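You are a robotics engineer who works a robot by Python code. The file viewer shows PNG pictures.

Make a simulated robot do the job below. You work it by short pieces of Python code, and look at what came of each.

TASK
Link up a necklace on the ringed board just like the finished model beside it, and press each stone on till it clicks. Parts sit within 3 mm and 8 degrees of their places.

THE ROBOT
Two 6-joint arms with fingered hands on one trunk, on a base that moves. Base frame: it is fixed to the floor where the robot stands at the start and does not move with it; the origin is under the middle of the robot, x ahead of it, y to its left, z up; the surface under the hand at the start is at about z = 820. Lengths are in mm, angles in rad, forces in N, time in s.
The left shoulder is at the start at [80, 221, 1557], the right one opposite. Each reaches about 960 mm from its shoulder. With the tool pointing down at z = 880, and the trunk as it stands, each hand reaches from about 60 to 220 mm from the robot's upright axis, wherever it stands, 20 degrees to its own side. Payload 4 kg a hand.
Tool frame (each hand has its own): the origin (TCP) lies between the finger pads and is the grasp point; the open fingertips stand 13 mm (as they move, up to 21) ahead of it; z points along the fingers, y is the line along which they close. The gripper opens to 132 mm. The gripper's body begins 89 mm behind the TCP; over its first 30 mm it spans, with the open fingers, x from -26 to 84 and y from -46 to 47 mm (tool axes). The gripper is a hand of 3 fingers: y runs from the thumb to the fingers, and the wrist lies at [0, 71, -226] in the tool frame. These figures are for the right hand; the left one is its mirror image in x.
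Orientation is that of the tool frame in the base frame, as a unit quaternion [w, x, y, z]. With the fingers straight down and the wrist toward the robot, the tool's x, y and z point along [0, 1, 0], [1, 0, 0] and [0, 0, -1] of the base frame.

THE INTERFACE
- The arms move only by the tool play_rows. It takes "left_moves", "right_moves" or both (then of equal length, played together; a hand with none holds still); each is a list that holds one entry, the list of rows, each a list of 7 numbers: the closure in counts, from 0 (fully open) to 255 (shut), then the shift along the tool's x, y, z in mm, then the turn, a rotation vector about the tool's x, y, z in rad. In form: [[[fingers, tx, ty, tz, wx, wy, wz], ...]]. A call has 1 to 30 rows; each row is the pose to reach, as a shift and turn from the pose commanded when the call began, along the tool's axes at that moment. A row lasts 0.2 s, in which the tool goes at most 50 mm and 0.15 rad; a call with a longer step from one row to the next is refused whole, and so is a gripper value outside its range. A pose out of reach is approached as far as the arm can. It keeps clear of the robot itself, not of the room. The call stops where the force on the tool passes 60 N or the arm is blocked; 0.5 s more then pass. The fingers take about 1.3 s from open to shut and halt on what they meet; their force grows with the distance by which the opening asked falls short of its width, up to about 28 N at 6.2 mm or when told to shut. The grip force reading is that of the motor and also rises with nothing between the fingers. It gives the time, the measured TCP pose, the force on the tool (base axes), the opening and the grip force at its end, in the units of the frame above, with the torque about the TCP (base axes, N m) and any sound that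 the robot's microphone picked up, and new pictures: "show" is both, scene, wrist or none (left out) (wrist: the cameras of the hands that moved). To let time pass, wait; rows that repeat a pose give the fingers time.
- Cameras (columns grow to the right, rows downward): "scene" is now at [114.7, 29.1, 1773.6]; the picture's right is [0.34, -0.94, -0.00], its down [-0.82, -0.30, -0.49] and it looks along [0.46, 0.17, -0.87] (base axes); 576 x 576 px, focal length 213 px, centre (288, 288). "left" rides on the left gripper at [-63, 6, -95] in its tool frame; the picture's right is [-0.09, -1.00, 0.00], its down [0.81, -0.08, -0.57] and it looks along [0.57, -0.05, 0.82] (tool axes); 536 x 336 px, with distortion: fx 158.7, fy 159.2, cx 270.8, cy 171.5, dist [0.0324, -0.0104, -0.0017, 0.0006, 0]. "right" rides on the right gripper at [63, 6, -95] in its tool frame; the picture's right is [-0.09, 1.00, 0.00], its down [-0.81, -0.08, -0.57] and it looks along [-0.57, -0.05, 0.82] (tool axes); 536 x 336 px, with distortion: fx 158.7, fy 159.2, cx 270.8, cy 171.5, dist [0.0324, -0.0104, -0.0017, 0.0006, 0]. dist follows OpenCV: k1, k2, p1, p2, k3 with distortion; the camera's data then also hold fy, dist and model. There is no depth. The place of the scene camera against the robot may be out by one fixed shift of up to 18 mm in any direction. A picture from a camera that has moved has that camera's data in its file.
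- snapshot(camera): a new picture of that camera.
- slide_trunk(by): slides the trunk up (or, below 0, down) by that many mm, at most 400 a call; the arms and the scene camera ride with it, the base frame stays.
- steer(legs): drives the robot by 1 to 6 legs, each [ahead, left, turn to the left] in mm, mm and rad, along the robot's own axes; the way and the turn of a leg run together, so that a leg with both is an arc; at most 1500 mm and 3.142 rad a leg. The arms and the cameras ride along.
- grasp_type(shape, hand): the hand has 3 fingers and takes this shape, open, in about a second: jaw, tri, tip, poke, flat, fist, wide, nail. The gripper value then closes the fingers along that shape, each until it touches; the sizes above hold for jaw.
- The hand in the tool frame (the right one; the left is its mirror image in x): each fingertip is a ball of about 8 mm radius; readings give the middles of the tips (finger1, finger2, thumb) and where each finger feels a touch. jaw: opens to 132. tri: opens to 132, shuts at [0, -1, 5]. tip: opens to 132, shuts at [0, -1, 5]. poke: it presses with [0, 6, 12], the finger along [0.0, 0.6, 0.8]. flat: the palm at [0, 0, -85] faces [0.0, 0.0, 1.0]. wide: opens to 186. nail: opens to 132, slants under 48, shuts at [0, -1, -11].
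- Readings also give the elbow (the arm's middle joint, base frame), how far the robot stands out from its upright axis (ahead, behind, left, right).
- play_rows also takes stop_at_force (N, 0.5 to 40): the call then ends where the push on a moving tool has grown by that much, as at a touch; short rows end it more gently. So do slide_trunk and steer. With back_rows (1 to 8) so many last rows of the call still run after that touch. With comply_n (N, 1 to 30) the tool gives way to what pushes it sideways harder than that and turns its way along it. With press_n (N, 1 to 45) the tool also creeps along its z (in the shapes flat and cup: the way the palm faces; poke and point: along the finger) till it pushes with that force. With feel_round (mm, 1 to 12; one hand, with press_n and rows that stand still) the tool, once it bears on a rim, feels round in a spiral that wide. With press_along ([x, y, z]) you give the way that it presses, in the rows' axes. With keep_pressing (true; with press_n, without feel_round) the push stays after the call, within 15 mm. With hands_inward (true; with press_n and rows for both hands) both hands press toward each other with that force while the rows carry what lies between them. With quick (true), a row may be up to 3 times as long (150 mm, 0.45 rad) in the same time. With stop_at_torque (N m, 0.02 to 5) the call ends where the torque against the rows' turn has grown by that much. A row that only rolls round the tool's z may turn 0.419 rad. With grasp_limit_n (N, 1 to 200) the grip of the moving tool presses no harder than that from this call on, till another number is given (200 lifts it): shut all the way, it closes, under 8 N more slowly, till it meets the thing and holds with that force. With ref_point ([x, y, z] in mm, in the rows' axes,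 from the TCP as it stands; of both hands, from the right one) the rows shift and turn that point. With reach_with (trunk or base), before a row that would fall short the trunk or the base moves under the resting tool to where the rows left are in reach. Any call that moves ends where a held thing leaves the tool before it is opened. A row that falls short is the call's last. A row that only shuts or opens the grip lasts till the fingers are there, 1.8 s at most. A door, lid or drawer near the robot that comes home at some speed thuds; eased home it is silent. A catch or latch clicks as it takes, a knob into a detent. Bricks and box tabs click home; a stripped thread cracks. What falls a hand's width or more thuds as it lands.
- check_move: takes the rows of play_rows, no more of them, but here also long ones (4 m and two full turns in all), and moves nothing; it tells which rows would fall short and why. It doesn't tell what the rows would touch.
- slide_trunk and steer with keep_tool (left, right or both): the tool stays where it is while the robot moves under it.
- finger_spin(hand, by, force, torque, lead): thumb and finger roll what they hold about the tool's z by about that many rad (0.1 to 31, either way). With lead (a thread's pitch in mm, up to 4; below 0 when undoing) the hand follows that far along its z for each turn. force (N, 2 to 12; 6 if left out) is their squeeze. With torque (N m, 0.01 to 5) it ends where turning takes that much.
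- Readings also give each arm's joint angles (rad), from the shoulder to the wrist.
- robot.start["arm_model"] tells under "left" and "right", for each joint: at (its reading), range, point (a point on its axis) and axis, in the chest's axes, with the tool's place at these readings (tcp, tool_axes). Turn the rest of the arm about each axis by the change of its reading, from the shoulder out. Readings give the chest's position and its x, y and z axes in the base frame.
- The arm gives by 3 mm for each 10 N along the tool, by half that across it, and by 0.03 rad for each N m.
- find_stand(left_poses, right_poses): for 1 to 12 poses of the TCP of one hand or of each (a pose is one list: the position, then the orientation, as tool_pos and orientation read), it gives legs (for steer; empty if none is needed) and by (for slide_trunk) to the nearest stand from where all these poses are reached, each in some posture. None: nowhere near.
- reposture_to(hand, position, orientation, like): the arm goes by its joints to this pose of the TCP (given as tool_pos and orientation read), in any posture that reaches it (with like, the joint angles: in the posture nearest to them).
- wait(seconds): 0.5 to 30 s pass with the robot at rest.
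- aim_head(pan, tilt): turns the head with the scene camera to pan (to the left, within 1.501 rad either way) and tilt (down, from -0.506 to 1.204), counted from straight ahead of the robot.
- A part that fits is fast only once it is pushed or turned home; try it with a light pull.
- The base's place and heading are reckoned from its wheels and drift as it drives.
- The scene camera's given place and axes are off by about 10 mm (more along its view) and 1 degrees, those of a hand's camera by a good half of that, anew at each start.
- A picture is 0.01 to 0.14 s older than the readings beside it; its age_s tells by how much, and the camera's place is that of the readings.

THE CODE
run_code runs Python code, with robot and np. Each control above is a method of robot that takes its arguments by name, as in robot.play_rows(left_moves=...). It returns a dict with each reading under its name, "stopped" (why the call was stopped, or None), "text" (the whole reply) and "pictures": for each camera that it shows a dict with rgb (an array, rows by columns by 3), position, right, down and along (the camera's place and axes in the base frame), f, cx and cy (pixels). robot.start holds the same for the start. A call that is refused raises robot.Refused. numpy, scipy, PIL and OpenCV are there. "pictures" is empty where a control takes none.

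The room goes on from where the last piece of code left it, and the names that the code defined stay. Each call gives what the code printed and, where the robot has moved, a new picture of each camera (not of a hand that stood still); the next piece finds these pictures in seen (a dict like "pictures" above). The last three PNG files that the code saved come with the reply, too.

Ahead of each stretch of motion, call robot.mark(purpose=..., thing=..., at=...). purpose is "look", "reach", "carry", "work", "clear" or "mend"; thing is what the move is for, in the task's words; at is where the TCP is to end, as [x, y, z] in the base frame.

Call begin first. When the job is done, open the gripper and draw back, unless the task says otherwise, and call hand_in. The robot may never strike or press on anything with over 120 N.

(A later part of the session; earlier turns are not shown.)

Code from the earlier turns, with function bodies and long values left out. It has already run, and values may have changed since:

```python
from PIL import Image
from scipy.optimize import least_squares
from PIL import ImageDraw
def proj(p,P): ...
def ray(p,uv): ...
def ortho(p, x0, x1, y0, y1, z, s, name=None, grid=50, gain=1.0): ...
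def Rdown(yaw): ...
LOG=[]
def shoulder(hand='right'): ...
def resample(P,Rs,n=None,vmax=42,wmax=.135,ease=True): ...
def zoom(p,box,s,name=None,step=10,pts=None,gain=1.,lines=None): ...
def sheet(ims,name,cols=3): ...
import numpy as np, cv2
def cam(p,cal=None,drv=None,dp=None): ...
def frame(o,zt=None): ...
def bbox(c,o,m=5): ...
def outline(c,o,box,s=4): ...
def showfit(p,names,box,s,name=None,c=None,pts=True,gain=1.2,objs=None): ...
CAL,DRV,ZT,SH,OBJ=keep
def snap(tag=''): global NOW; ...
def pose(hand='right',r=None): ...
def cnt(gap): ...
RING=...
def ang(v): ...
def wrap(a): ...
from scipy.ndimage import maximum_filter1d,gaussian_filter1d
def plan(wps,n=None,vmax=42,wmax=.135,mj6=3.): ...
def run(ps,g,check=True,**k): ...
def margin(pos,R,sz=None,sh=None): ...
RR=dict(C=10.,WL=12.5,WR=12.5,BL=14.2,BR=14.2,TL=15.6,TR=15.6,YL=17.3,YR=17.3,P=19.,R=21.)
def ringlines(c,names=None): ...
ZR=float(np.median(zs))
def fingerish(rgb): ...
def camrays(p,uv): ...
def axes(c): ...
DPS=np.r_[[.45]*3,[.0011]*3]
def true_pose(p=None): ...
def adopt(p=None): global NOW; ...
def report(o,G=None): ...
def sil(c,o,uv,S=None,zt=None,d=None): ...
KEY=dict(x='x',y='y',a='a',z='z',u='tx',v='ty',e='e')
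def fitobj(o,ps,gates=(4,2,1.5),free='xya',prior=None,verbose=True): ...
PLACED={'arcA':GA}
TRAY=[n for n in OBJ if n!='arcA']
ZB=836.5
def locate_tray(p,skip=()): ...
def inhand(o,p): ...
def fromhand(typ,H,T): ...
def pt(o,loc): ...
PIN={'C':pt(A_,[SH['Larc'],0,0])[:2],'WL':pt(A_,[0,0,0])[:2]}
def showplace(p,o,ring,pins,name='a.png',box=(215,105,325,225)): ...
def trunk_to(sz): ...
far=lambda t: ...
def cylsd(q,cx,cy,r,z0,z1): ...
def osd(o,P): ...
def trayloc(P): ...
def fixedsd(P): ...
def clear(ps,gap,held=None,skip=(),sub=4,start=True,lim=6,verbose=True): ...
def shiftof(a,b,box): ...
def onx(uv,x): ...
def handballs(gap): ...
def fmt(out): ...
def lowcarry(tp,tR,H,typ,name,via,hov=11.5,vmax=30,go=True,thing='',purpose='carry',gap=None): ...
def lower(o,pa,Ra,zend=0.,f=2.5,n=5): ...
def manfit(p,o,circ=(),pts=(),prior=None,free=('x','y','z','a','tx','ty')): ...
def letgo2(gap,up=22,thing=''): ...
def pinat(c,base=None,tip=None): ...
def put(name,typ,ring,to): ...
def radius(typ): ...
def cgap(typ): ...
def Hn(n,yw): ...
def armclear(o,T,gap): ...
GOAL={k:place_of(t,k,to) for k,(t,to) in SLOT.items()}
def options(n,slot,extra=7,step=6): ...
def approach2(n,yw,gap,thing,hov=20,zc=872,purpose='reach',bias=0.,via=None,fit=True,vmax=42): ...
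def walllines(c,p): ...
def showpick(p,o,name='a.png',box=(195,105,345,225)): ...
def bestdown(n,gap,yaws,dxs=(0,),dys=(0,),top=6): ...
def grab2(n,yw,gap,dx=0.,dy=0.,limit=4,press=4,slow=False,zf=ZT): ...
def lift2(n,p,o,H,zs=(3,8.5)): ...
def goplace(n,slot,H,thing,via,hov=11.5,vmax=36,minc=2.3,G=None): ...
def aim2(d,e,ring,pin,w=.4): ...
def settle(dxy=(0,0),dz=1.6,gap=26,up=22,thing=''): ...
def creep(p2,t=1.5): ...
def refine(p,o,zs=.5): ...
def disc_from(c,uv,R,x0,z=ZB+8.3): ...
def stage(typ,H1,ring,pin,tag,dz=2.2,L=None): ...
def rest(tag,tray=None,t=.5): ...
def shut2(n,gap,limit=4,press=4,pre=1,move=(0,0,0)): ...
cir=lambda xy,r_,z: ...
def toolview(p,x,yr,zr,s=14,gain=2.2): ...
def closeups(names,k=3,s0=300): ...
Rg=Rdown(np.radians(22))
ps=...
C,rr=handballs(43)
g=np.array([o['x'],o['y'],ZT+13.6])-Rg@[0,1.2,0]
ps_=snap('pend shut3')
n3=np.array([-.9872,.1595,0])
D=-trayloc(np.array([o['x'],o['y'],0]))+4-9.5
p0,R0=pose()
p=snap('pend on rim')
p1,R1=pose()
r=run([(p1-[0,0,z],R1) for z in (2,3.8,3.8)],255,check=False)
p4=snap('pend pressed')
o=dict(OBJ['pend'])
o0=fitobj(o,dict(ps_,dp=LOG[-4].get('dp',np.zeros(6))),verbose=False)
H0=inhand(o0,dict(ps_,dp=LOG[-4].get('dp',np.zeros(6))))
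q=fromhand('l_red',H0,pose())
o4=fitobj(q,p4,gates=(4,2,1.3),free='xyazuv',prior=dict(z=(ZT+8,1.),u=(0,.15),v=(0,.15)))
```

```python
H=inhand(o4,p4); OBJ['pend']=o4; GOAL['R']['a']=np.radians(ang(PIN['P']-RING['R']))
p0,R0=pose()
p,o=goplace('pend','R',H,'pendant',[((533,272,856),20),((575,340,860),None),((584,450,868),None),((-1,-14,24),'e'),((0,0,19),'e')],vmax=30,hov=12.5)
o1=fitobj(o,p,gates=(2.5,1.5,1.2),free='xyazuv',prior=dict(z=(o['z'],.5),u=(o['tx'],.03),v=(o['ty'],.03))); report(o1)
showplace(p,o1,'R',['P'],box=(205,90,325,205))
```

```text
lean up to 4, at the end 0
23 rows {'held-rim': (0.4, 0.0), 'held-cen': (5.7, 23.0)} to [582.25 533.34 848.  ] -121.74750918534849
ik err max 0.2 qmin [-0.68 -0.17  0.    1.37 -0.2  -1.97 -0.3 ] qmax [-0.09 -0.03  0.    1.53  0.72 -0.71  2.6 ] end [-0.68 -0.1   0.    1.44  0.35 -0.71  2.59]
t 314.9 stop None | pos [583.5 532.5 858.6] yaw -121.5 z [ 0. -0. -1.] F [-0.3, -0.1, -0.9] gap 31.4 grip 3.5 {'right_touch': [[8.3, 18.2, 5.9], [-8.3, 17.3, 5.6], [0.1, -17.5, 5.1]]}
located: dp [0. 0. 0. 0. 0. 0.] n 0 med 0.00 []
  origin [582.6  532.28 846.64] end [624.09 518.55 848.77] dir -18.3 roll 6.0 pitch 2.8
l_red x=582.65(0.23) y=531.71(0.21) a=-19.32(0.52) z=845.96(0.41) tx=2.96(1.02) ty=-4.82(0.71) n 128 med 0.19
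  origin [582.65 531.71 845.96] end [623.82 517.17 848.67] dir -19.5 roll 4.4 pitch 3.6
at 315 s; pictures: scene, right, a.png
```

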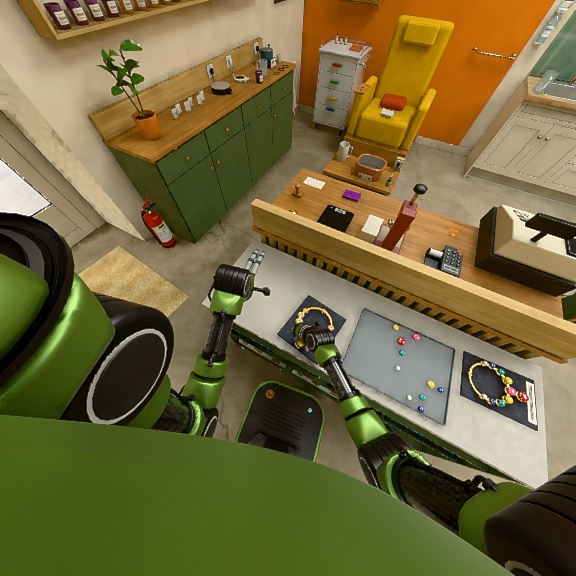

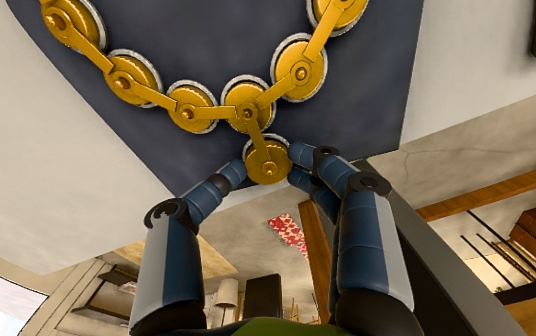

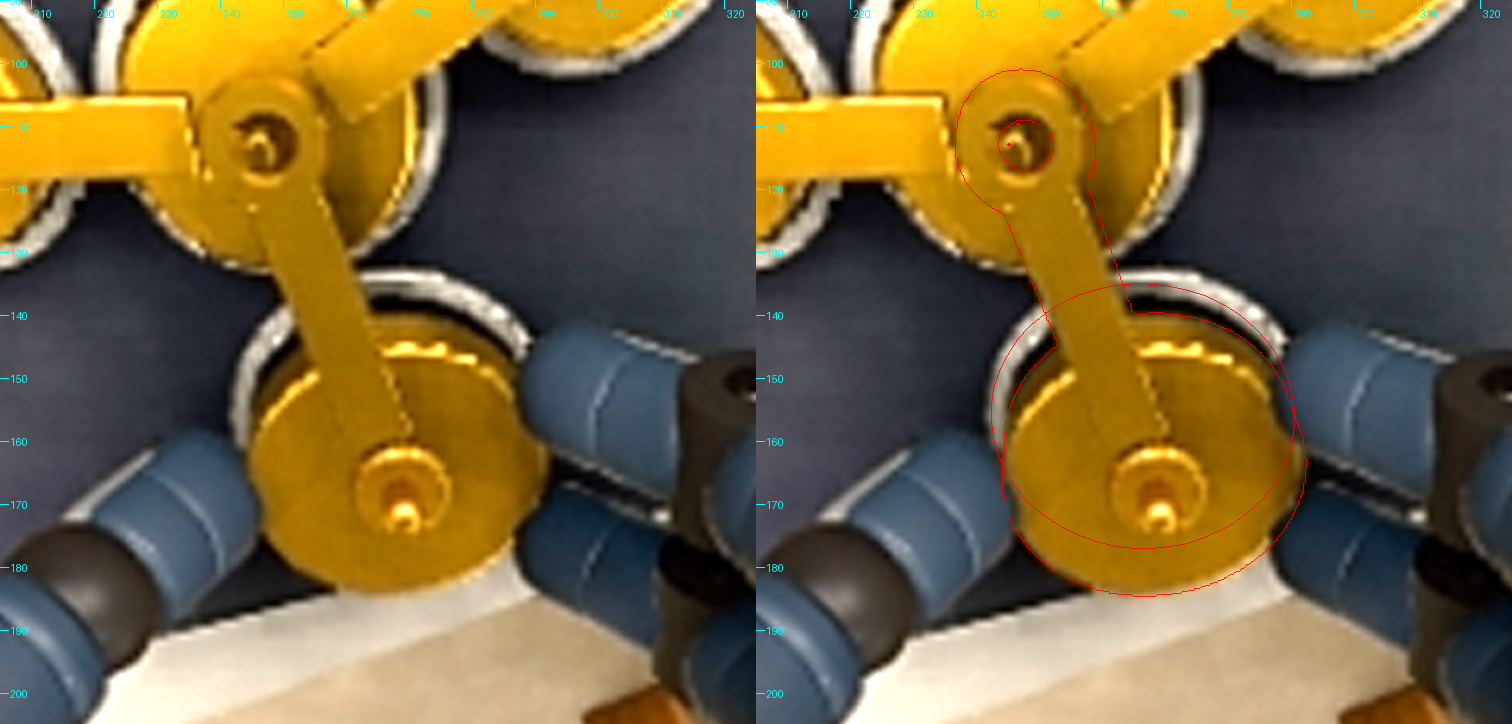

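```python
from scipy.ndimage import map_coordinates
def outerpts(p,c,k,n=48):
    im=p['rgb'].astype(np.float32); mn=im.min(2); sat=(im.max(2)-mn); out=[]
    if 'fm' not in p: p['fm']=fingerish(p['rgb'])
    for a in np.linspace(0,2*np.pi,n,endpoint=False):
        u=np.array([np.cos(a),np.sin(a)]); rs=np.arange(-1.2,5.01,.1)
        P=np.c_[RING[k]+np.outer(RR[k]+rs,u),np.full(len(rs),ZR-.6)]
        if ((P[0]-c['position'])@c['along'])<.42*np.linalg.norm(P[0]-c['position']): continue
        uv=proj(c,P)
        if uv.min()<2 or uv[:,0].max()>533 or uv[:,1].max()>333 or np.linalg.norm(uv[-1]-uv[0])<3.5: continue
        if any(np.linalg.norm(P[-1,:2]-RING[j])<RR[j]+2.5 for j in RING if j!=k): continue
        g=map_coordinates(mn,[uv[:,1],uv[:,0]],order=1); s=map_coordinates(sat,[uv[:,1],uv[:,0]],order=1)
        i=g[:30].argmax(); lo=g[-10:].mean()
        if g[i]<lo+55 or s[i]>.4*g[i] or lo>115 or g[-10:].std()>9 or s[-10:].mean()>38: continue
        j=i+np.argmax(g[i:]<(g[i]+lo)/2)
        if j<=i or j>len(rs)-9: continue
        f=(g[j-1]-(g[i]+lo)/2)/(g[j-1]-g[j]); out.append(uv[j-1]+f*(uv[j]-uv[j-1]))
    return np.array(out).reshape(-1,2)
def outerres(c,d,k,e=0.):
    o=c['position']; r=[np.linalg.norm(o[:2]+d[:,:2]*((z-o[2])/d[:,2:3])-RING[k],axis=1) for z in (ZB+1.,ZR-.3)]
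    return np.minimum(*r)-RR[k]-1.3-e
def locate2(p,verbose=True):
    for it in range(3):
        c=cam(p,dp=p.get('dp')); obs=[(k,camrays(p,uv)) for k in RING for uv in [outerpts(p,c,k)] if len(uv)>3]
        def f(x):
            c=cam(p,dp=x[:6]); A=axes(c); r=np.concatenate([np.zeros(0)]+[outerres(c,d@A,k,x[6]) for k,d in obs])
            return np.r_[x[:6]/DPS,x[6]/.25,np.sign(r)*np.sqrt(np.log1p((r/.3)**2))*.3/.45]
        s=least_squares(f,np.r_[p.get('dp',np.zeros(6)),0],x_scale=np.r_[DPS,.2]); p['dp']=s.x[:6]
    if verbose: print('located2: dp',s.x[:6]*[1,1,1,1e3,1e3,1e3],'e %.2f'%s.x[6],'n',len(s.fun)-7,'med %.2f'%(np.median(np.abs(s.fun[7:]))*.45 if len(s.fun)>7 else 0),[k for k,d in obs])
idx={q['tag']:i for i,q in enumerate(LOG)}
for t in ('L4 released','L6 released','L5 released','cen nudged'):
    q=dict(LOG[idx[t]]); a=true_pose(q)[0]; q.pop('dp'); locate2(q); print(t,true_pose(q)[0]-a)
H1=inhand(o1,p); locate2(p); adopt(p); o1=fromhand('l_red',H1,pose()); report(o1)
c=cam(p,dp=p['dp']); zoom(p,(100,10,400,200),4,'a.png',gain=1.3,lines=ringlines(c,list(RING)[1:]),pts=np.vstack([outerpts(p,c,k) for k in RING]))
```

```text
located2: dp [ 0.05  1.01  0.03 -0.27 -1.03 -1.25] e -0.14 n 212 med 0.16 ['C', 'WL', 'BL', 'TL', 'YL', 'P', 'YR', 'TR', 'WR', 'R']
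L4 released [ 0.22  0.34 -0.34]
located2: dp [ 0.8  -0.17 -0.45  0.52  0.39 -0.48] e -0.14 n 229 med 0.16 ['C', 'WL', 'BL', 'YL', 'P', 'YR', 'TR', 'BR', 'WR', 'R']
L6 released [ 0.12 -0.12 -0.73]
located2: dp [ 0.72 -0.3  -1.28  0.17 -0.49 -0.64] e -0.12 n 217 med 0.13 ['BL', 'TL', 'YL', 'P', 'YR', 'TR', 'BR', 'WR', 'R']
L5 released [ 0.09  0.07 -0.7 ]
located2: dp [ 0.67  0.41 -1.22 -0.99 -0.45 -0.3 ] e -0.24 n 171 med 0.18 ['C', 'WL', 'BL', 'TL', 'YL', 'P', 'YR', 'TR', 'BR', 'R']
cen nudged [ 0.07  0.2  -0.89]
located2: dp [ 0.63  0.38  0.03 -0.1   0.16  0.03] e -0.05 n 135 med 0.12 ['BL', 'TL', 'YL', 'P', 'YR', 'TR', 'R']
  origin [583.29 532.1  845.98] end [624.47 517.55 848.7 ] dir -19.5 roll 4.4 pitch 3.6
at 315 s; pictures: a.png
```

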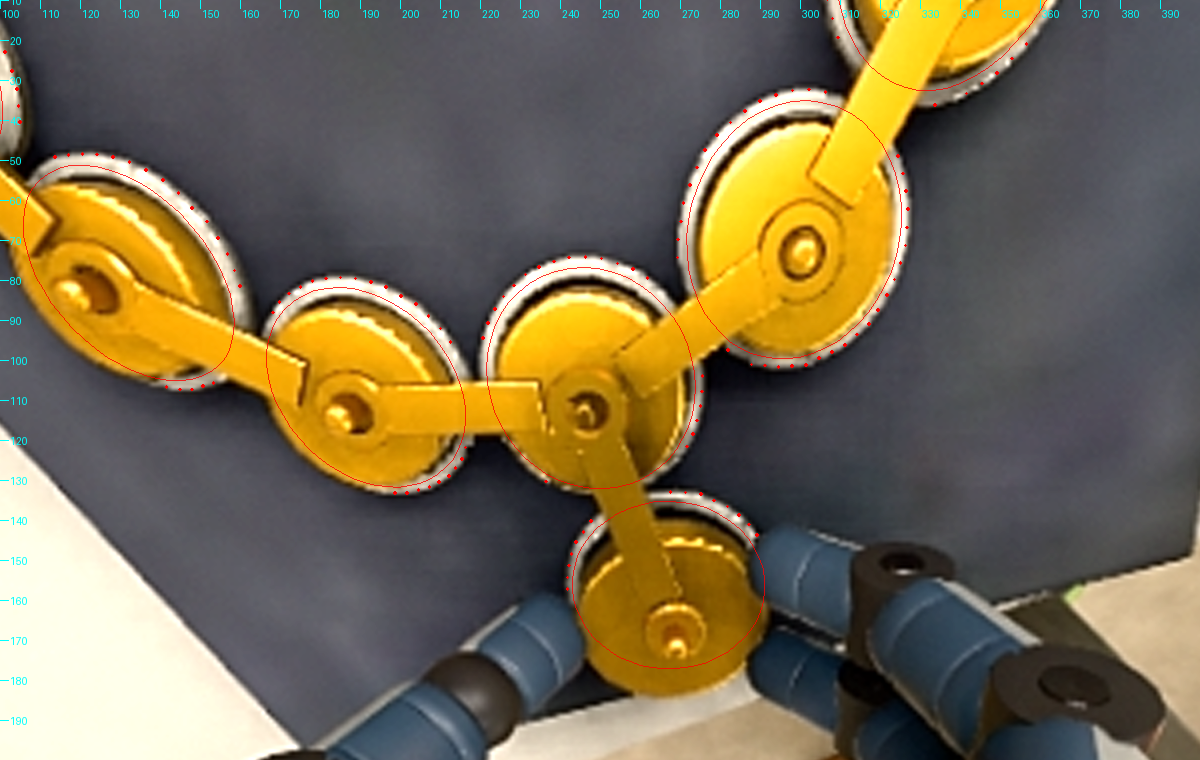

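```python
def outerres(c,d,k,e=0.):
    o=c['position']; r=[np.linalg.norm(o[:2]+d[:,:2]*((z-o[2])/d[:,2:3])-RING[k],axis=1) for z in (ZB+1.6,ZR+.3)]
    return np.minimum(*r)-RR[k]-1.3-e
locate2(p); adopt(p); o1=fromhand('l_red',H1,pose())
pa,Ra=aim2(pt(o1,[0,0,0]),pt(o1,[43.75,0,9.7]),RING['R'],PIN['P'])
r=lower(o1,pa,Ra,zend=1.2)
p=snap('pend down'); locate2(p); adopt(); o=fromhand('l_red',H1,pose()); report(o); print(RING['R'],pt(o,[43.75,0,9.7]),PIN['P'])
showplace(p,GOAL['R'],'R',['P'],box=(205,90,325,205))
```

```text
located2: dp [ 0.62  0.39  0.42 -0.18  0.16  0.02] e -0.05 n 138 med 0.13 ['BL', 'TL', 'YL', 'P', 'YR', 'TR', 'R']
  disc off [ 0.96 -1.2 ] eye off [ 0.34 -2.46] -> after [ 0.06 -0.02] [-0.09  0.03] turn 1.9
t 316.7 stop stopped in row 5 (right hand): the force on the tool changed by as much as was asked; the commanded pose now lies on the row's line, as far along as the tool got | pos [580.8 533.8 850.8] yaw -119.9 z [-0.  0. -1.] F [0.3, -0.4, 0.0] gap 31.4 grip 4.0 {'right_touch': [[9.0, 18.1, 5.5], [-9.2, 17.0, 6.2], [0.5, -17.3, 5.5]]}
  >> ["stopped in row 5 (right hand): the force on the tool changed by as much as was asked; the commanded pose now lies on the row's line, as far along as the tool got"]
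located2: dp [ 1.35 -0.32  0.22  0.34  0.67  0.03] e -0.08 n 130 med 0.11 ['BL', 'TL', 'YL', 'P', 'YR', 'TR', 'R']
  origin [582.7  533.67 838.18] end [624.26 520.25 840.85] dir -17.9 roll 4.4 pitch 3.5
[582.32 533.32] [623.46 519.72 850.51] [623.3  519.54]
at 317 s; pictures: scene, right, a.png
```

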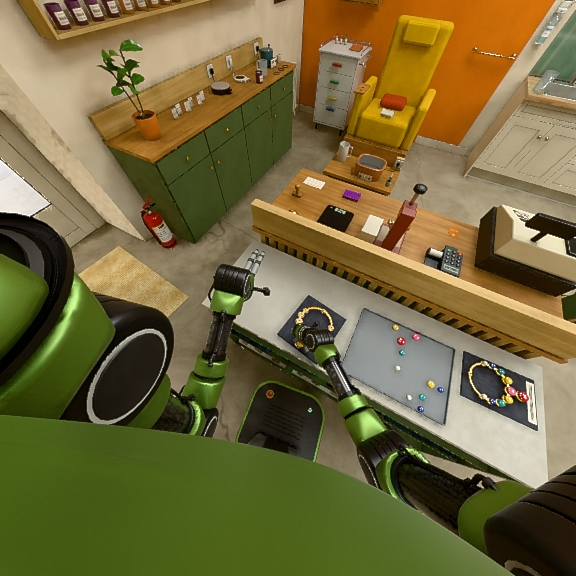

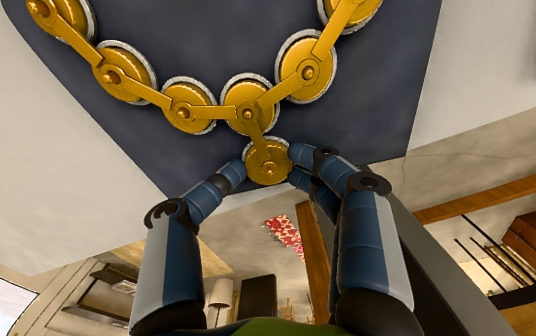

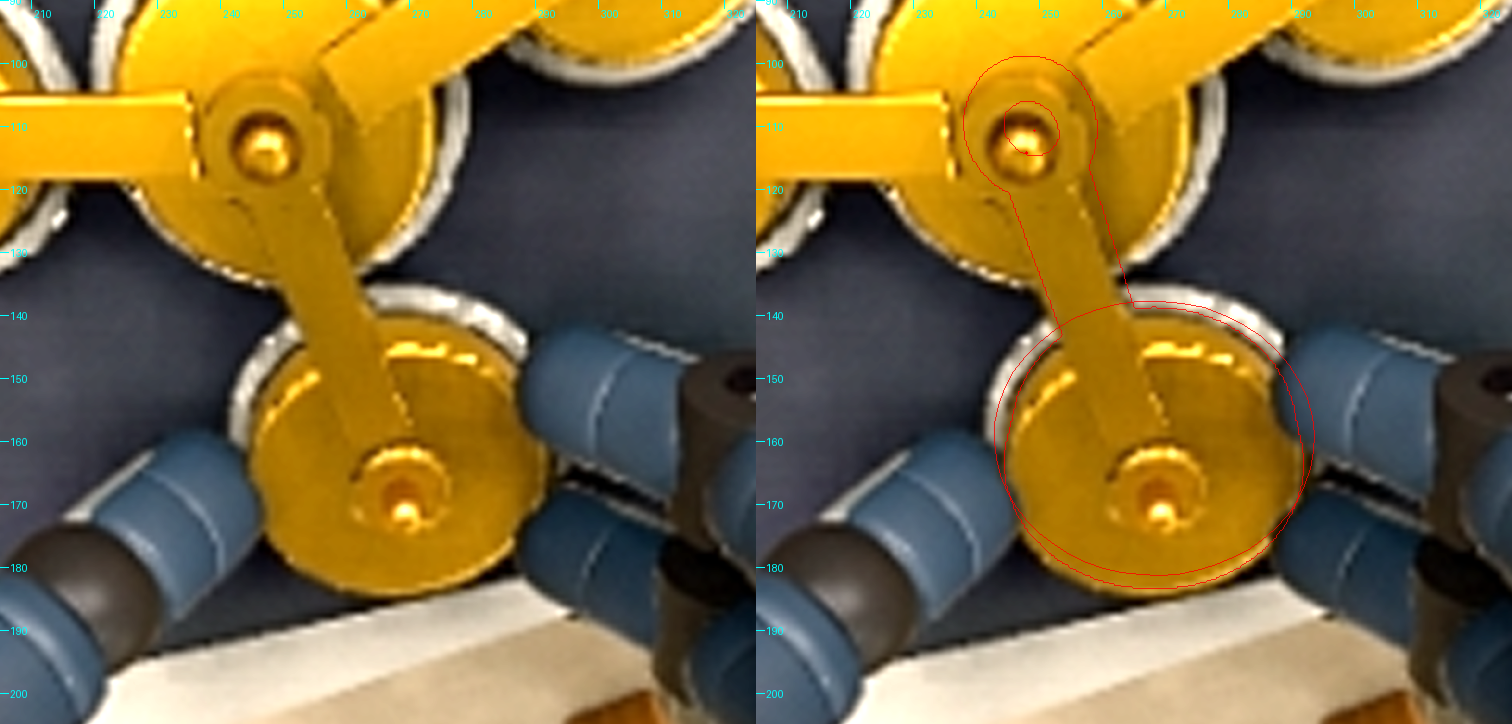

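```python
r=settle((-.45,-.45),dz=.9,gap=41,up=20,thing='pendant')
p=snap('pend released'); locate2(p); adopt()
G=dict(GOAL['R']); G['e']=.1
o=fitobj(G,p,gates=(2,1.3)); report(o)
o2=fitobj(o,p,gates=(2,1.3),free='xyazuv',prior=dict(z=(ZB,2.),u=(0,.1),v=(0,.1))); report(o2)
c=cam(p,dp=p['dp']); box=(215,85,310,190); xy=np.array([o['x'],o['y']])
sheet([zoom(p,box,7.5,gain=1.5),zoom(p,box,7.5,gain=1.5,lines=[cir(xy,18.8,ZB+8.3),cir(xy,6.5,ZB+10.7),cir(xy,2.2,ZB+15.3),cir(RING['R'],19.6,ZR),cir(RING['R'],22.1,ZR),cir(PIN['P'],6.5,ZB+10.7),cir(PIN['P'],2.2,ZB+15.3)])],'a.png')
```

```text
t 317.5 stop None | pos [579.1 533.7 851.5] yaw -119.9 z [ 0. -0. -1.] F [0.6, -0.3, 0.9] gap 31.4 grip 3.6 {'right_touch': [[8.5, 18.7, 6.1], [-8.7, 16.5, 6.1], [0.0, -19.3, 6.0]]}
t 319.4 stop None | pos [580. 532. 869.] yaw -119.9 z [-0.  0. -1.] F [0.3, -0.3, -1.0] gap 42.0 grip 0.0 {}
located2: dp [ 0.31  0.21 -0.17 -0.02  0.03 -0.29] e -0.02 n 152 med 0.10 ['BL', 'TL', 'YL', 'P', 'YR', 'TR', 'R']
l_red x=581.64(0.10) y=532.97(0.11) a=-18.10(0.49) n 130 med 0.20
  origin [581.64 532.97 836.5 ] end [623.23 519.37 836.5 ] dir -18.1 roll 0.0 pitch -0.0
l_red x=581.14(0.30) y=533.17(0.23) a=-18.36(0.74) z=835.61(0.59) tx=-1.74(1.61) ty=1.62(1.68) n 133 med 0.16
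  origin [581.14 533.17 835.61] end [622.65 519.38 834.85] dir -18.4 roll -2.2 pitch -1.0
at 319 s; pictures: scene, right, a.png
```

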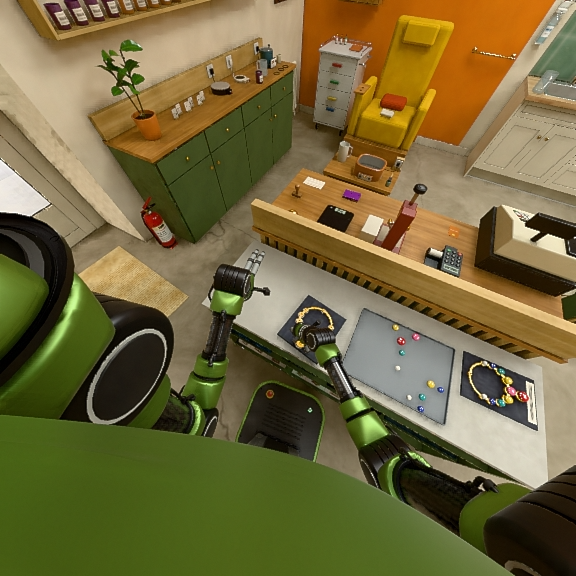

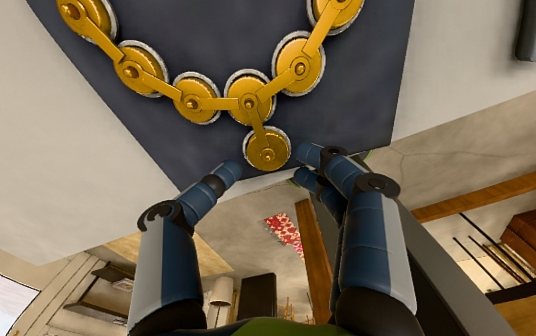

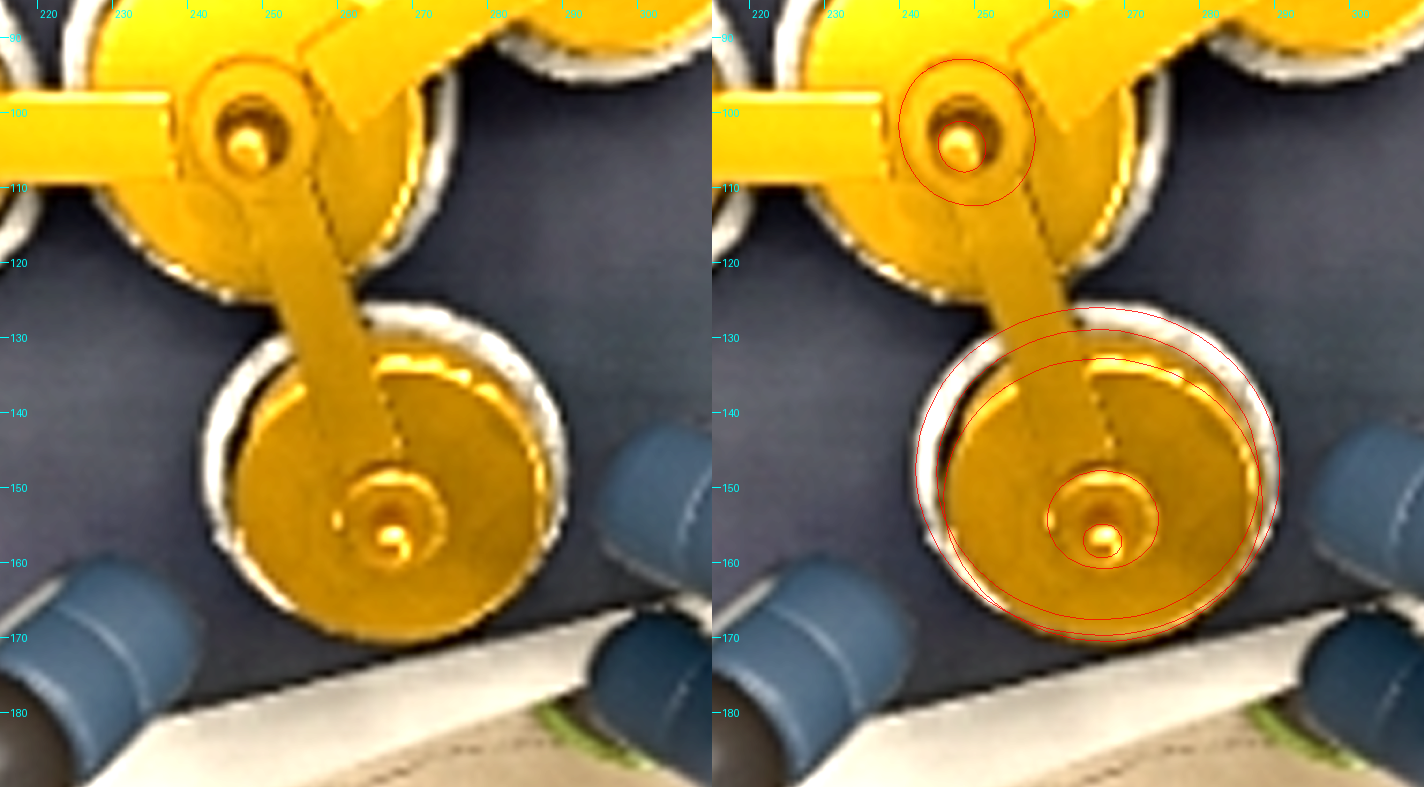

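```python
PIN['R']=np.array([o['x'],o['y']]); PLACED['pend']=dict(o,z=ZB)
idx={q['tag']:i for i,q in enumerate(LOG)}
views={'WL':['L4 released','cen nudged'],'BL':['L4 released','cen nudged'],'TL':['cen nudged','pend released'],'YL':['cen nudged','pend released'],'YR':['pend down','pend released'],'TR':['pend released','L6 released'],'BR':['L6 released','L6 down'],'WR':['L6 released','L6 down'],'C':['L4 released','L6 released']}
ims=[]
for k,ts in views.items():
    for t in ts:
        q=LOG[idx[t]]; 
        if 'l2' not in q: locate2(q,verbose=False); q['l2']=1
        c=cam(q,dp=q['dp']); I=ortho(c,PIN[k][0]-17,PIN[k][0]+17,PIN[k][1]-17,PIN[k][1]+17,ZB+8.3,s=7,grid=0) if False else None
        ctr=np.r_[PIN[k],ZB+9]; v=ctr-c['position']; v/=np.linalg.norm(v); rt=np.cross(v,[0,0,1]); rt/=np.linalg.norm(rt); up=np.cross(rt,v); s0=240; hw=19
        a=np.linspace(-hw,hw,s0); U,V=np.meshgrid(a,-a); w=proj(c,ctr+U[...,None]*rt+V[...,None]*up).astype(np.float32)
        I=Image.fromarray(cv2.remap(q['rgb'],w[...,0],w[...,1],cv2.INTER_CUBIC)); d=ImageDraw.Draw(I); d.text((2,2),k+' '+t,fill=(0,255,255))
        for rr_,z in ((2.2,15.2),(6.5,10.7)):
            P=np.array([np.r_[PIN[k]+rr_*np.array([np.cos(b),np.sin(b)]),ZB+z] for b in np.linspace(0,6.3,40)])-c['position']; P=P*(np.linalg.norm(ctr-c['position'])/(P@v))[:,None]
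            d.line([((x@rt+hw)/2/hw*s0,(hw-x@up)/2/hw*s0) for x in P],fill=(255,0,0))
        ims.append(I)
sheet(ims,'a.png',cols=6)
```

```text
at 319 s; pictures: a.png
```

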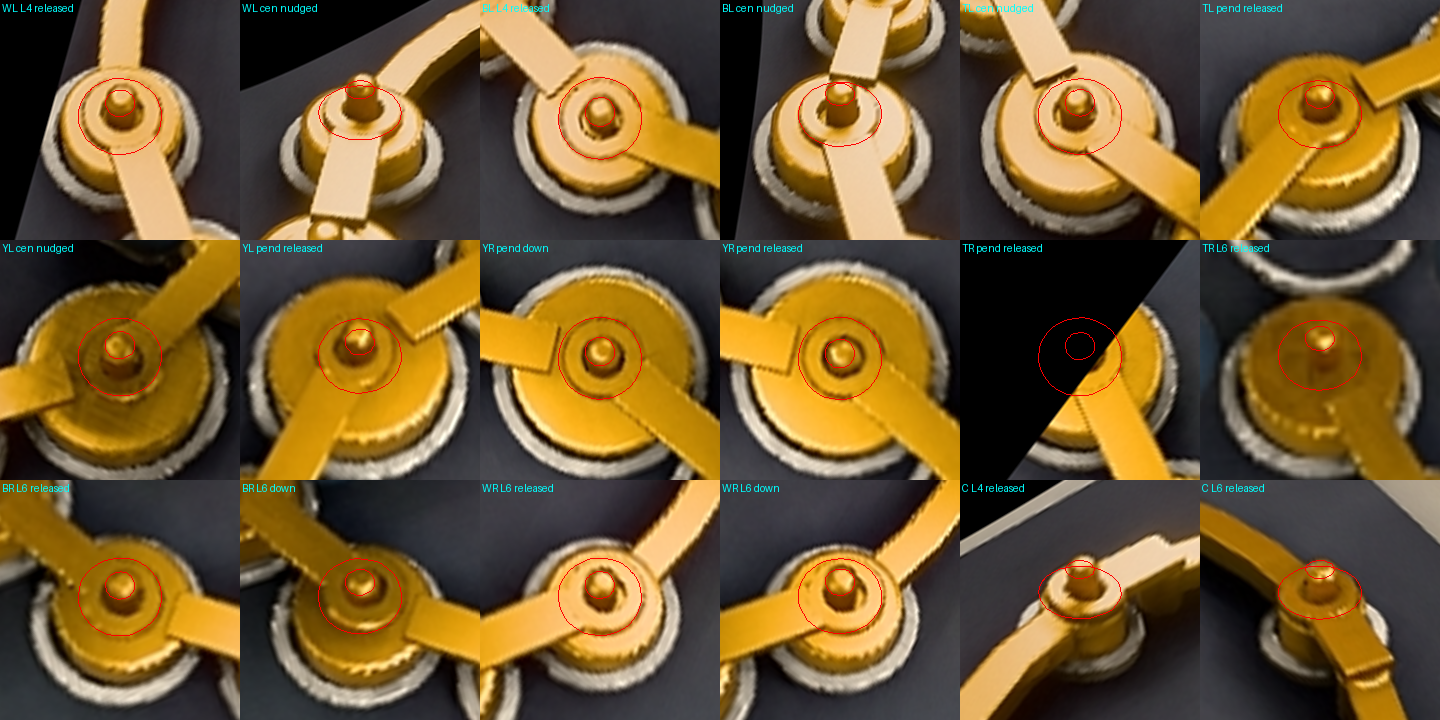

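```python
SH['Rwhite']=8.9; ZS=ZB+10.7; ZJ=13.7
def osd(o,P,_old=osd if 'osd0' not in globals() else osd0):
    k=o['typ']
    if k[0]!='s': return _old(o,P)
    t,R=frame(o); q=(P-t)@R; r=SH['R'+k[2:]]; rho=np.hypot(q[...,0],q[...,1]); z=q[...,2]
    th=np.linspace(0,np.pi/2,14); E=np.stack([r*np.cos(th),8.2+6.2*np.sin(th)],1)
    dd=np.min(np.hypot(rho[...,None]-E[:,0],z[...,None]-E[:,1]),-1); ins=(rho/r)**2+((z-8.2)/6.2)**2<1
    return np.minimum(cylsd(q,0,0,r,0,8.2),np.where(ins,-dd,dd))
osd0=osd.__defaults__[0]
COL={'WL':'white','WR':'white','BL':'blue','BR':'blue','TL':'teal','TR':'teal','YL':'yellow','YR':'yellow','P':'pink','R':'red'}
def sobj(k,z=ZS): return dict(typ='s_'+COL[k],x=PIN[k][0],y=PIN[k][1],z=z,a=0.)
def spose(o,yw,z=None):
    Rg=Rdown(np.radians(yw)); return np.array([o['x'],o['y'],frame(o)[0][2] if z is None else z])-Rg@[0,cgap(o['typ'])[1],ZJ],Rg
def runs(v):
    out=[]
    for a in v:
        if out and a-out[-1][1]<=5: out[-1][1]=a
        else: out.append([a,a])
    return out
OBJ['white1'].update(x=617.3,y=107.5)
YW=list(range(-135,226,5)); CLR={}
for n in TRAY:
    o=OBJ[n]; CLR[n]={}
    for yw in YW:
        a=clear([spose(o,yw)],cgap(o['typ'])[0]+8,skip=[n],start=False,verbose=False,lim=9); a.pop('hand-board',0); CLR[n][yw]=min([9]+[v[0] for v in a.values()])
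keep=dict(PLACED)
for k in COL:
    PLACED.clear(); PLACED.update(keep); PLACED.update({'s'+j:sobj(j) for j in COL if j!=k and (k,j)!=('P','R')}); o=sobj(k); CLR[k]={}
    for yw in YW:
        T=spose(o,yw); a=clear([T],cgap(o['typ'])[0]+6,start=False,verbose=False,lim=9); b=clear([T],cgap(o['typ'])[0]-1,start=False,verbose=False,lim=9)
        CLR[k][yw]=min([9]+[v[0]+(0 if n_[5]=='s' else 1.2) for d_ in (a,b) for n_,v in d_.items()])
PLACED.clear(); PLACED.update(keep)
def reach(o,yw,sz,hov): 
    t,R=spose(o,yw); return all(min(np.array(margin(t+[0,0,z],R,sz))-[2,3,12])>0 for z in (0,hov))
for sz in (1578,1540,1510):
    print(sz)
    for n in TRAY+list(COL):
        o=OBJ[n] if n in TRAY else sobj(n)
        print('  ',n,runs([yw for yw in YW if CLR[n][yw]>2 and reach(o,yw,sz,20)]))
```

```text
1578
   pink []
   red [[-135, -115], [70, 150], [180, 195], [225, 225]]
   yel1 []
   teal2 [[-135, -65], [-30, 125], [140, 140], [155, 190], [210, 225]]
   blue2 [[-20, 0]]
   white1 [[-135, -40], [-10, 145], [160, 225]]
   white2 [[-120, -75], [25, 105]]
   yel2 [[-10, 50], [105, 130], [145, 200]]
   blue1 [[15, 15], [140, 185]]
   teal1 [[-135, -75], [50, 150], [165, 175], [200, 225]]
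   WL [[-120, -80]]
   WR [[-105, -55], [30, 80]]
   BL []
   BR [[-135, -90], [65, 65], [225, 225]]
   TL [[-75, -70], [115, 130]]
   TR [[-135, -110], [195, 200], [215, 225]]
   YL [[-55, -40], [95, 165]]
   YR [[-135, -135], [160, 205], [220, 225]]
   P [[-25, -10], [155, 170]]
   R [[-130, -80], [75, 125], [200, 215]]
1540
   pink [[90, 110]]
   red [[-135, -80], [40, 150], [180, 195], [225, 225]]
   yel1 [[-130, -115], [85, 110]]
   teal2 [[-135, -95], [0, 125], [140, 140], [155, 190], [210, 225]]
   blue2 [[0, 0]]
   white1 [[-135, -75], [20, 145], [160, 225]]
   white2 [[-120, -95], [25, 105]]
   yel2 [[-15, 50], [105, 125], [145, 200]]
   blue1 [[-25, 15], [140, 185]]
   teal1 [[-135, -50], [0, 20], [50, 145], [165, 175], [200, 225]]
   WL [[-120, -70]]
   WR [[-105, -55], [65, 80]]
   BL []
   BR [[-135, -90], [225, 225]]
   TL [[-75, -70], [80, 130]]
   TR [[-135, -110], [195, 195], [215, 225]]
   YL [[-55, -40], [95, 165]]
   YR [[-135, -135], [160, 200], [220, 225]]
   P [[-25, -15], [155, 170]]
   R [[-130, -80], [95, 125], [200, 210]]
1510
   pink [[-130, -120], [75, 110]]
   red [[-135, -45], [20, 150], [180, 195], [225, 225]]
   yel1 [[-130, -100], [80, 110]]
   teal2 [[-135, -105], [15, 125], [140, 140], [155, 190], [210, 225]]
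   blue2 []
   white1 [[-135, -85], [35, 145], [165, 225]]
   white2 [[-120, -105], [25, 105]]
   yel2 [[5, 50], [105, 125], [145, 200]]
   blue1 [[-5, 15], [140, 185]]
   teal1 [[-135, -75], [50, 145], [165, 175], [200, 225]]
   WL [[-120, -70]]
   WR [[-105, -55], [80, 80]]
   BL [[80, 100]]
   BR [[-135, -90], [225, 225]]
   TL [[-75, -70], [80, 130]]
   TR [[-135, -110], [195, 195], [215, 225]]
   YL [[-55, -40], [95, 165]]
   YR [[-135, -135], [160, 200], [220, 225]]
   P [[-25, -25], [155, 170]]
   R [[-130, -80], [105, 125], [200, 210]]
at 319 s; pictures: none, as the robot has not moved
```

```python
SZ=1532; YW=np.arange(-30,206,5); sh_=shoulder()
def relof(o,yw): return wrap(yw-ang(np.array([o['x'],o['y']])-sh_[:2]))
def handd(T,gap,obj):
    C,rr=handballs(gap); return (osd(obj,T[0]+C@T[1].T)-rr).min()
TAB={}
for n in TRAY:
    o=OBJ[n]; g_=cgap(o['typ'])[0]+8; ok=np.array([relof(o,y)>0 and reach(o,y,SZ,20) for y in YW]); C,rr=handballs(g_)
    base=np.array([(fixedsd(T[0]+C@T[1].T)['rim']-rr).min() for y in YW for T in [spose(o,y)]]); base[~ok]=-9
    TAB[n]=(base,{m:np.array([handd(spose(o,y),g_,OBJ[m]) for y in YW]) for m in TRAY if m!=n})
for k in COL:
    o=sobj(k); gs=(cgap(o['typ'])[0]-1,cgap(o['typ'])[0]+6); ok=np.array([relof(o,y)>0 and reach(o,y,SZ,20) for y in YW])
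    base=np.array([min(handd(spose(o,y),g_,q) for g_ in gs for q in PLACED.values() if q is not None) for y in YW])+1.5; base[~ok]=-9
    TAB[k]=(base,{m:np.array([min(handd(spose(o,y),g_,sobj(m)) for g_ in gs) for y in YW]) for m in COL if m!=k})
def best(a,others):
    b,T=TAB[a]; v=np.min([np.minimum(b,6)]+[T[m] for m in others if m!=a],0); return v
import functools, itertools
ST=list(TRAY); PN=list(COL)
@functools.lru_cache(None)
def solve(left,done):
    if not left: return 99,0,()
    res=(-99,0,())
    for n in left:
        a=best(n,left).max()
        if a<1: continue
        for k in PN:
            if k in done or 's_'+COL[k]!=OBJ[n]['typ']: continue
            b=best(k,done).max()
            if b<1: continue
            m,s,pl=solve(left-{n},done|{k}); cand=(round(min(m,a,b),1),s+min(a,5)+min(b,5),((n,k),)+pl)
            if cand[:2]>res[:2]: res=cand
    return res
m,s,ORDER=solve(frozenset(ST),frozenset()); print(m,s)
left=set(ST); done=set()
for n,k in ORDER:
    a,b=best(n,left),best(k,done); print(n,'%.1f'%a.max(),runs(YW[a>min(a.max()-.5,3.5)].tolist()),'->',k,'%.1f'%b.max(),runs(YW[b>min(b.max()-.5,3.)].tolist())); left.remove(n); done.add(k)
```

```text
2.3 94.31449476740505
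white1 6.0 [[25, 145]] -> WL 4.6 [[145, 160]]
yel2 6.0 [[-5, 45], [110, 125]] -> YL 6.0 [[85, 175]]
blue1 6.0 [[-20, 35]] -> BL 4.9 [[100, 110]]
teal1 6.0 [[10, 15], [55, 145]] -> TL 6.0 [[75, 125]]
blue2 2.3 [[0, 5]] -> BR 3.9 [[75, 75], [135, 150]]
white2 6.0 [[30, 95]] -> WR 4.5 [[70, 80]]
teal2 6.0 [[5, 125]] -> TR 6.0 [[185, 195]]
yel1 6.0 [[85, 105]] -> YR 6.0 [[160, 200]]
pink 6.0 [[80, 105]] -> P 4.2 [[160, 165]]
red 6.0 [[30, 150]] -> R 6.0 [[100, 125], [200, 205]]
at 319 s; pictures: none, as the robot has not moved
```

```python
n='white1'; o=OBJ[n]; g,Rg=spose(o,60); dz=shoulder()[2]-SZ; p0,R0=pose()
ps=plan([((588,500,880),None),((605,300,900),None),(g+[0,10,dz+24],56),(g+[0,0,dz+20],60)],mj6=2.,wmax=.143)
print(len(ps),fmt(clear(ps,22,verbose=False)))
robot.mark(purpose='reach',thing='white stone',at=list(g))
r=run(ps,[cnt(41)]*3+[cnt(22)]*(len(ps)-3)); r=trunk_to(SZ)
p=snap(n+' hover'); locate_tray(p,[n]); adopt(); print(pose()[0],shoulder(),r['right_fingertips'])
showpick(p,o,box=(225,120,315,200))
```

```text
lean up to 14, at the end 0
25 {}
ik err max 0.1 qmin [-0.64 -0.13  0.    1.46 -0.68 -1.97 -1.33] qmax [ 0.27  0.02  0.    1.61  0.71 -0.8   2.41] end [ 0.27  0.01  0.    1.46 -0.68 -1.65 -1.33]
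t 325.0 stop None | pos [616.5 103.4 906.3] yaw 60.1 z [-0.  0. -1.] F [0.2, 0.0, -0.2] gap 21.9 grip 0.1 {}
t 326.2 stop None | pos [617.4 104.6 860.1] yaw 60.0 z [ 0.  0. -1.] F [-0.3, 0.1, -0.2] gap 21.9 grip 0.0 {}
located: dp [-0.19 -0.32  0.99  1.   -0.08 -0.21] n 254 med 0.10 []
[616.06 105.43 861.04] [ 284.61  272.39 1532.38] [[12.1, 18.7, 5.1], [-11.4, 19.1, 4.8], [0.1, -20.3, 4.5]]
at 326 s; pictures: scene, right, left, a.png
```

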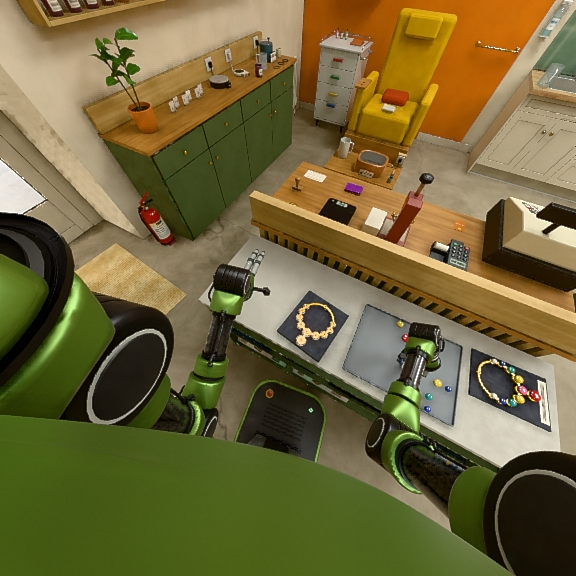

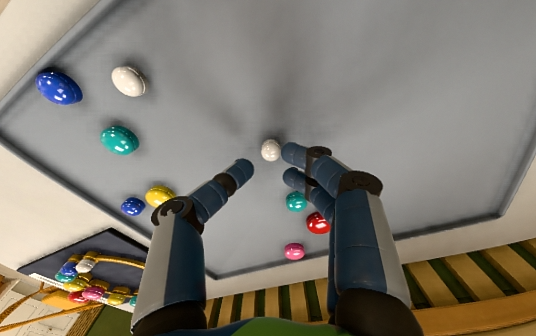

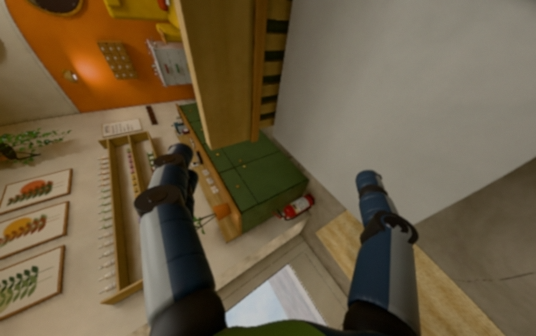

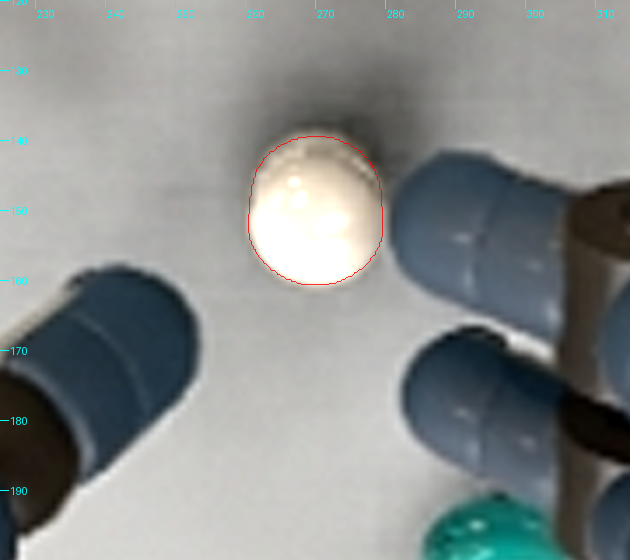

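```python
def edges2(p,c,o,gate=2.):
    b=bbox(c,o,3); L=max(outline(c,o,b,s=3),key=len)[:-1]; L=gaussian_filter1d(L,3,axis=0,mode='wrap')[::3]
    T=np.roll(L,-1,0)-np.roll(L,1,0); N=np.c_[T[:,1],-T[:,0]]/np.linalg.norm(T,axis=1,keepdims=True); N*=np.sign(((L-L.mean(0))*N).sum())
    im=p['rgb'].astype(np.float32); s=np.arange(-gate-1,gate+1.01,.2); out=[]; C,rr=handballs(p['tips'][0][1]-p['tips'][2][1]-17); T_=true_pose(p); C=T_[0]+C@T_[1].T
    for q,nn in zip(L,N):
        d=np.ravel(ray(c,(q+nn*1.2)[None])); v=C-c['position']
        if (np.linalg.norm(v-np.outer(v@d,d),axis=1)-rr).min()<.8: continue
        uv=q+np.outer(s,nn); V=np.stack([map_coordinates(im[...,k],[uv[:,1],uv[:,0]],order=1) for k in range(3)],1)
        u=V[:4].mean(0)-V[-4:].mean(0)
        if np.linalg.norm(u)<22: continue
        g=gaussian_filter1d(-np.gradient(V@u/np.linalg.norm(u)),2); i=5+g[5:-5].argmax()
        if i in(5,len(s)-6): continue
        out.append(uv[i])
    return np.array(out).reshape(-1,2)
def fit2(o,p,free='xy',gates=(3,1.6),prior=None,verbose=True):
    o=dict(o); keys=[KEY[k] for k in free]; prior=prior or {}; c=cam(p,dp=p.get('dp'))
    for k in keys: o.setdefault(k,0.)
    if 'z' in keys and isinstance(o['z'],str): o['z']=ZT
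    for gate in gates:
        uv=edges2(p,c,o,gate); d=ray(c,uv)
        def f(x):
            q=dict(o); q.update(zip(keys,x)); r=sil(c,q,None,d=d)
            return np.r_[np.sign(r)*np.sqrt(np.log1p((r/.4)**2))*.4/.5,[(q[KEY[k]]-m_)/s_ for k,(m_,s_) in prior.items()]]
        s=least_squares(f,np.array([o[k] for k in keys],float),x_scale=[1 if k in'xyze' else .03 for k in keys]); o.update(zip(keys,map(float,s.x)))
    if verbose:
        sd=np.sqrt(np.abs(np.diag(np.linalg.pinv(s.jac.T@s.jac)))); print(o['typ'],' '.join('%s=%.2f(%.2f)'%(k,o[k],e) for k,e in zip(keys,sd)),'n',len(uv),'med %.2f'%(np.median(np.abs(s.fun))*.5))
    p['uv2']=uv; return o
def sgrab(n,yw,gap,dx=0.,dy=0.,limit=4,press=4,slow=False):
    o=OBJ[n]; g,Rg=spose(o,yw); g=g+Rg@[dx,dy,0]; p0,R0=pose()
    ps=[(np.r_[g[:2],p0[2]+(g[2]+.8-p0[2])*b],Rg) for b in (.2,.6,.9,1)]
    r=run(ps,cnt(gap),check=False,**(dict(stop_at_force=3) if slow else {}))
    if r['right_tool_pos'][2]>g[2]+3.8 or r['right_force'][2]>7:
        p=snap(n+' blocked'); locate_tray(p,[n]); adopt(); showpick(p,o); print('BLOCKED',pose()[0]-g); return p,o,None
    return sshut(n,gap,limit,press)
def sshut(n,gap,limit=4,press=4,pre=1):
    o=OBJ[n]
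    r=run([pose()]*(pre+3),[cnt(gap)]*pre+[255]*3,check=False,press_n=press,grasp_limit_n=limit)
    if r['right_grasp_force']<.7*limit: r=run([pose()]*2,255,check=False,press_n=press)
    p=snap(n+' shut'); print(r['right_fingertips']); locate_tray(p,[n]); adopt(); T=pose(); q=T[0]+T[1]@[0,cgap(o['typ'])[1],0]
    o=fit2(dict(o,x=q[0],y=q[1]),p,free='xye',prior=dict(e=(0,.3))); H=inhand(o,p); print('in hand',H[0]); OBJ[n]=o
    p0,R0=pose(); r=run([(p0+[0,0,z],R0) for z in (3,8.5)],255,check=False)
    p2=snap(n+' lifted'); locate_tray(p2,[n]); adopt(); box=(225,125,315,205); c=cam(p,dp=p['dp'])
    sheet([zoom(p,box,7,gain=1.2,lines=outline(c,o,box),pts=p['uv2']),showfit(p2,[dict(fromhand(o['typ'],H,pose()),e=o['e'])],box,7,pts=False,gain=1.2)],'a.png')
    return p,o,H
OBJ['white1']=fit2(OBJ['white1'],p,free='xye',prior=dict(e=(0,.3)))
p,o,H=sgrab('white1',60,22)
```

```text
s_white x=617.23(0.11) y=107.88(0.12) e=0.03(0.09) n 51 med 0.13
t 327.3 stop None | pos [616.7 104.4 839.4] yaw 60.0 z [ 0.  0. -1.] F [0.7, 0.1, -0.2] gap 21.9 grip 0.2 {}
t 328.7 stop None | pos [618.8 105.6 839.6] yaw 60.0 z [ 0.  0. -1.] F [0.2, 0.9, 4.3] gap 7.6 grip 4.1 {'right_touch': [[9.0, 9.8, 11.5], [-6.0, 6.7, 7.2], [1.0, -8.0, 6.9]]}
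[[11.7, 13.6, 5.8], [-11.7, 9.8, 4.3], [-0.8, -13.0, 3.9]]
located: dp [-0.66 -0.06  0.41  0.65 -0.7  -0.22] n 269 med 0.08 []
s_white x=617.49(0.11) y=108.15(0.15) e=0.11(0.11) n 31 med 0.13
in hand [ 0.68  1.78 14.42]
t 329.8 stop None | pos [617.7 106.1 847. ] yaw 60.0 z [ 0.  0. -1.] F [-0.2, 0.0, 0.2] gap 7.1 grip 4.0 {'right_touch': [[7.5, 8.3, 7.0], [-6.6, 6.1, 7.1], [0.9, -6.6, 7.4]]}
located: dp [-0.63 -0.34  0.29  0.56 -0.93 -0.36] n 267 med 0.10 []
at 330 s; pictures: scene, right, a.png
```

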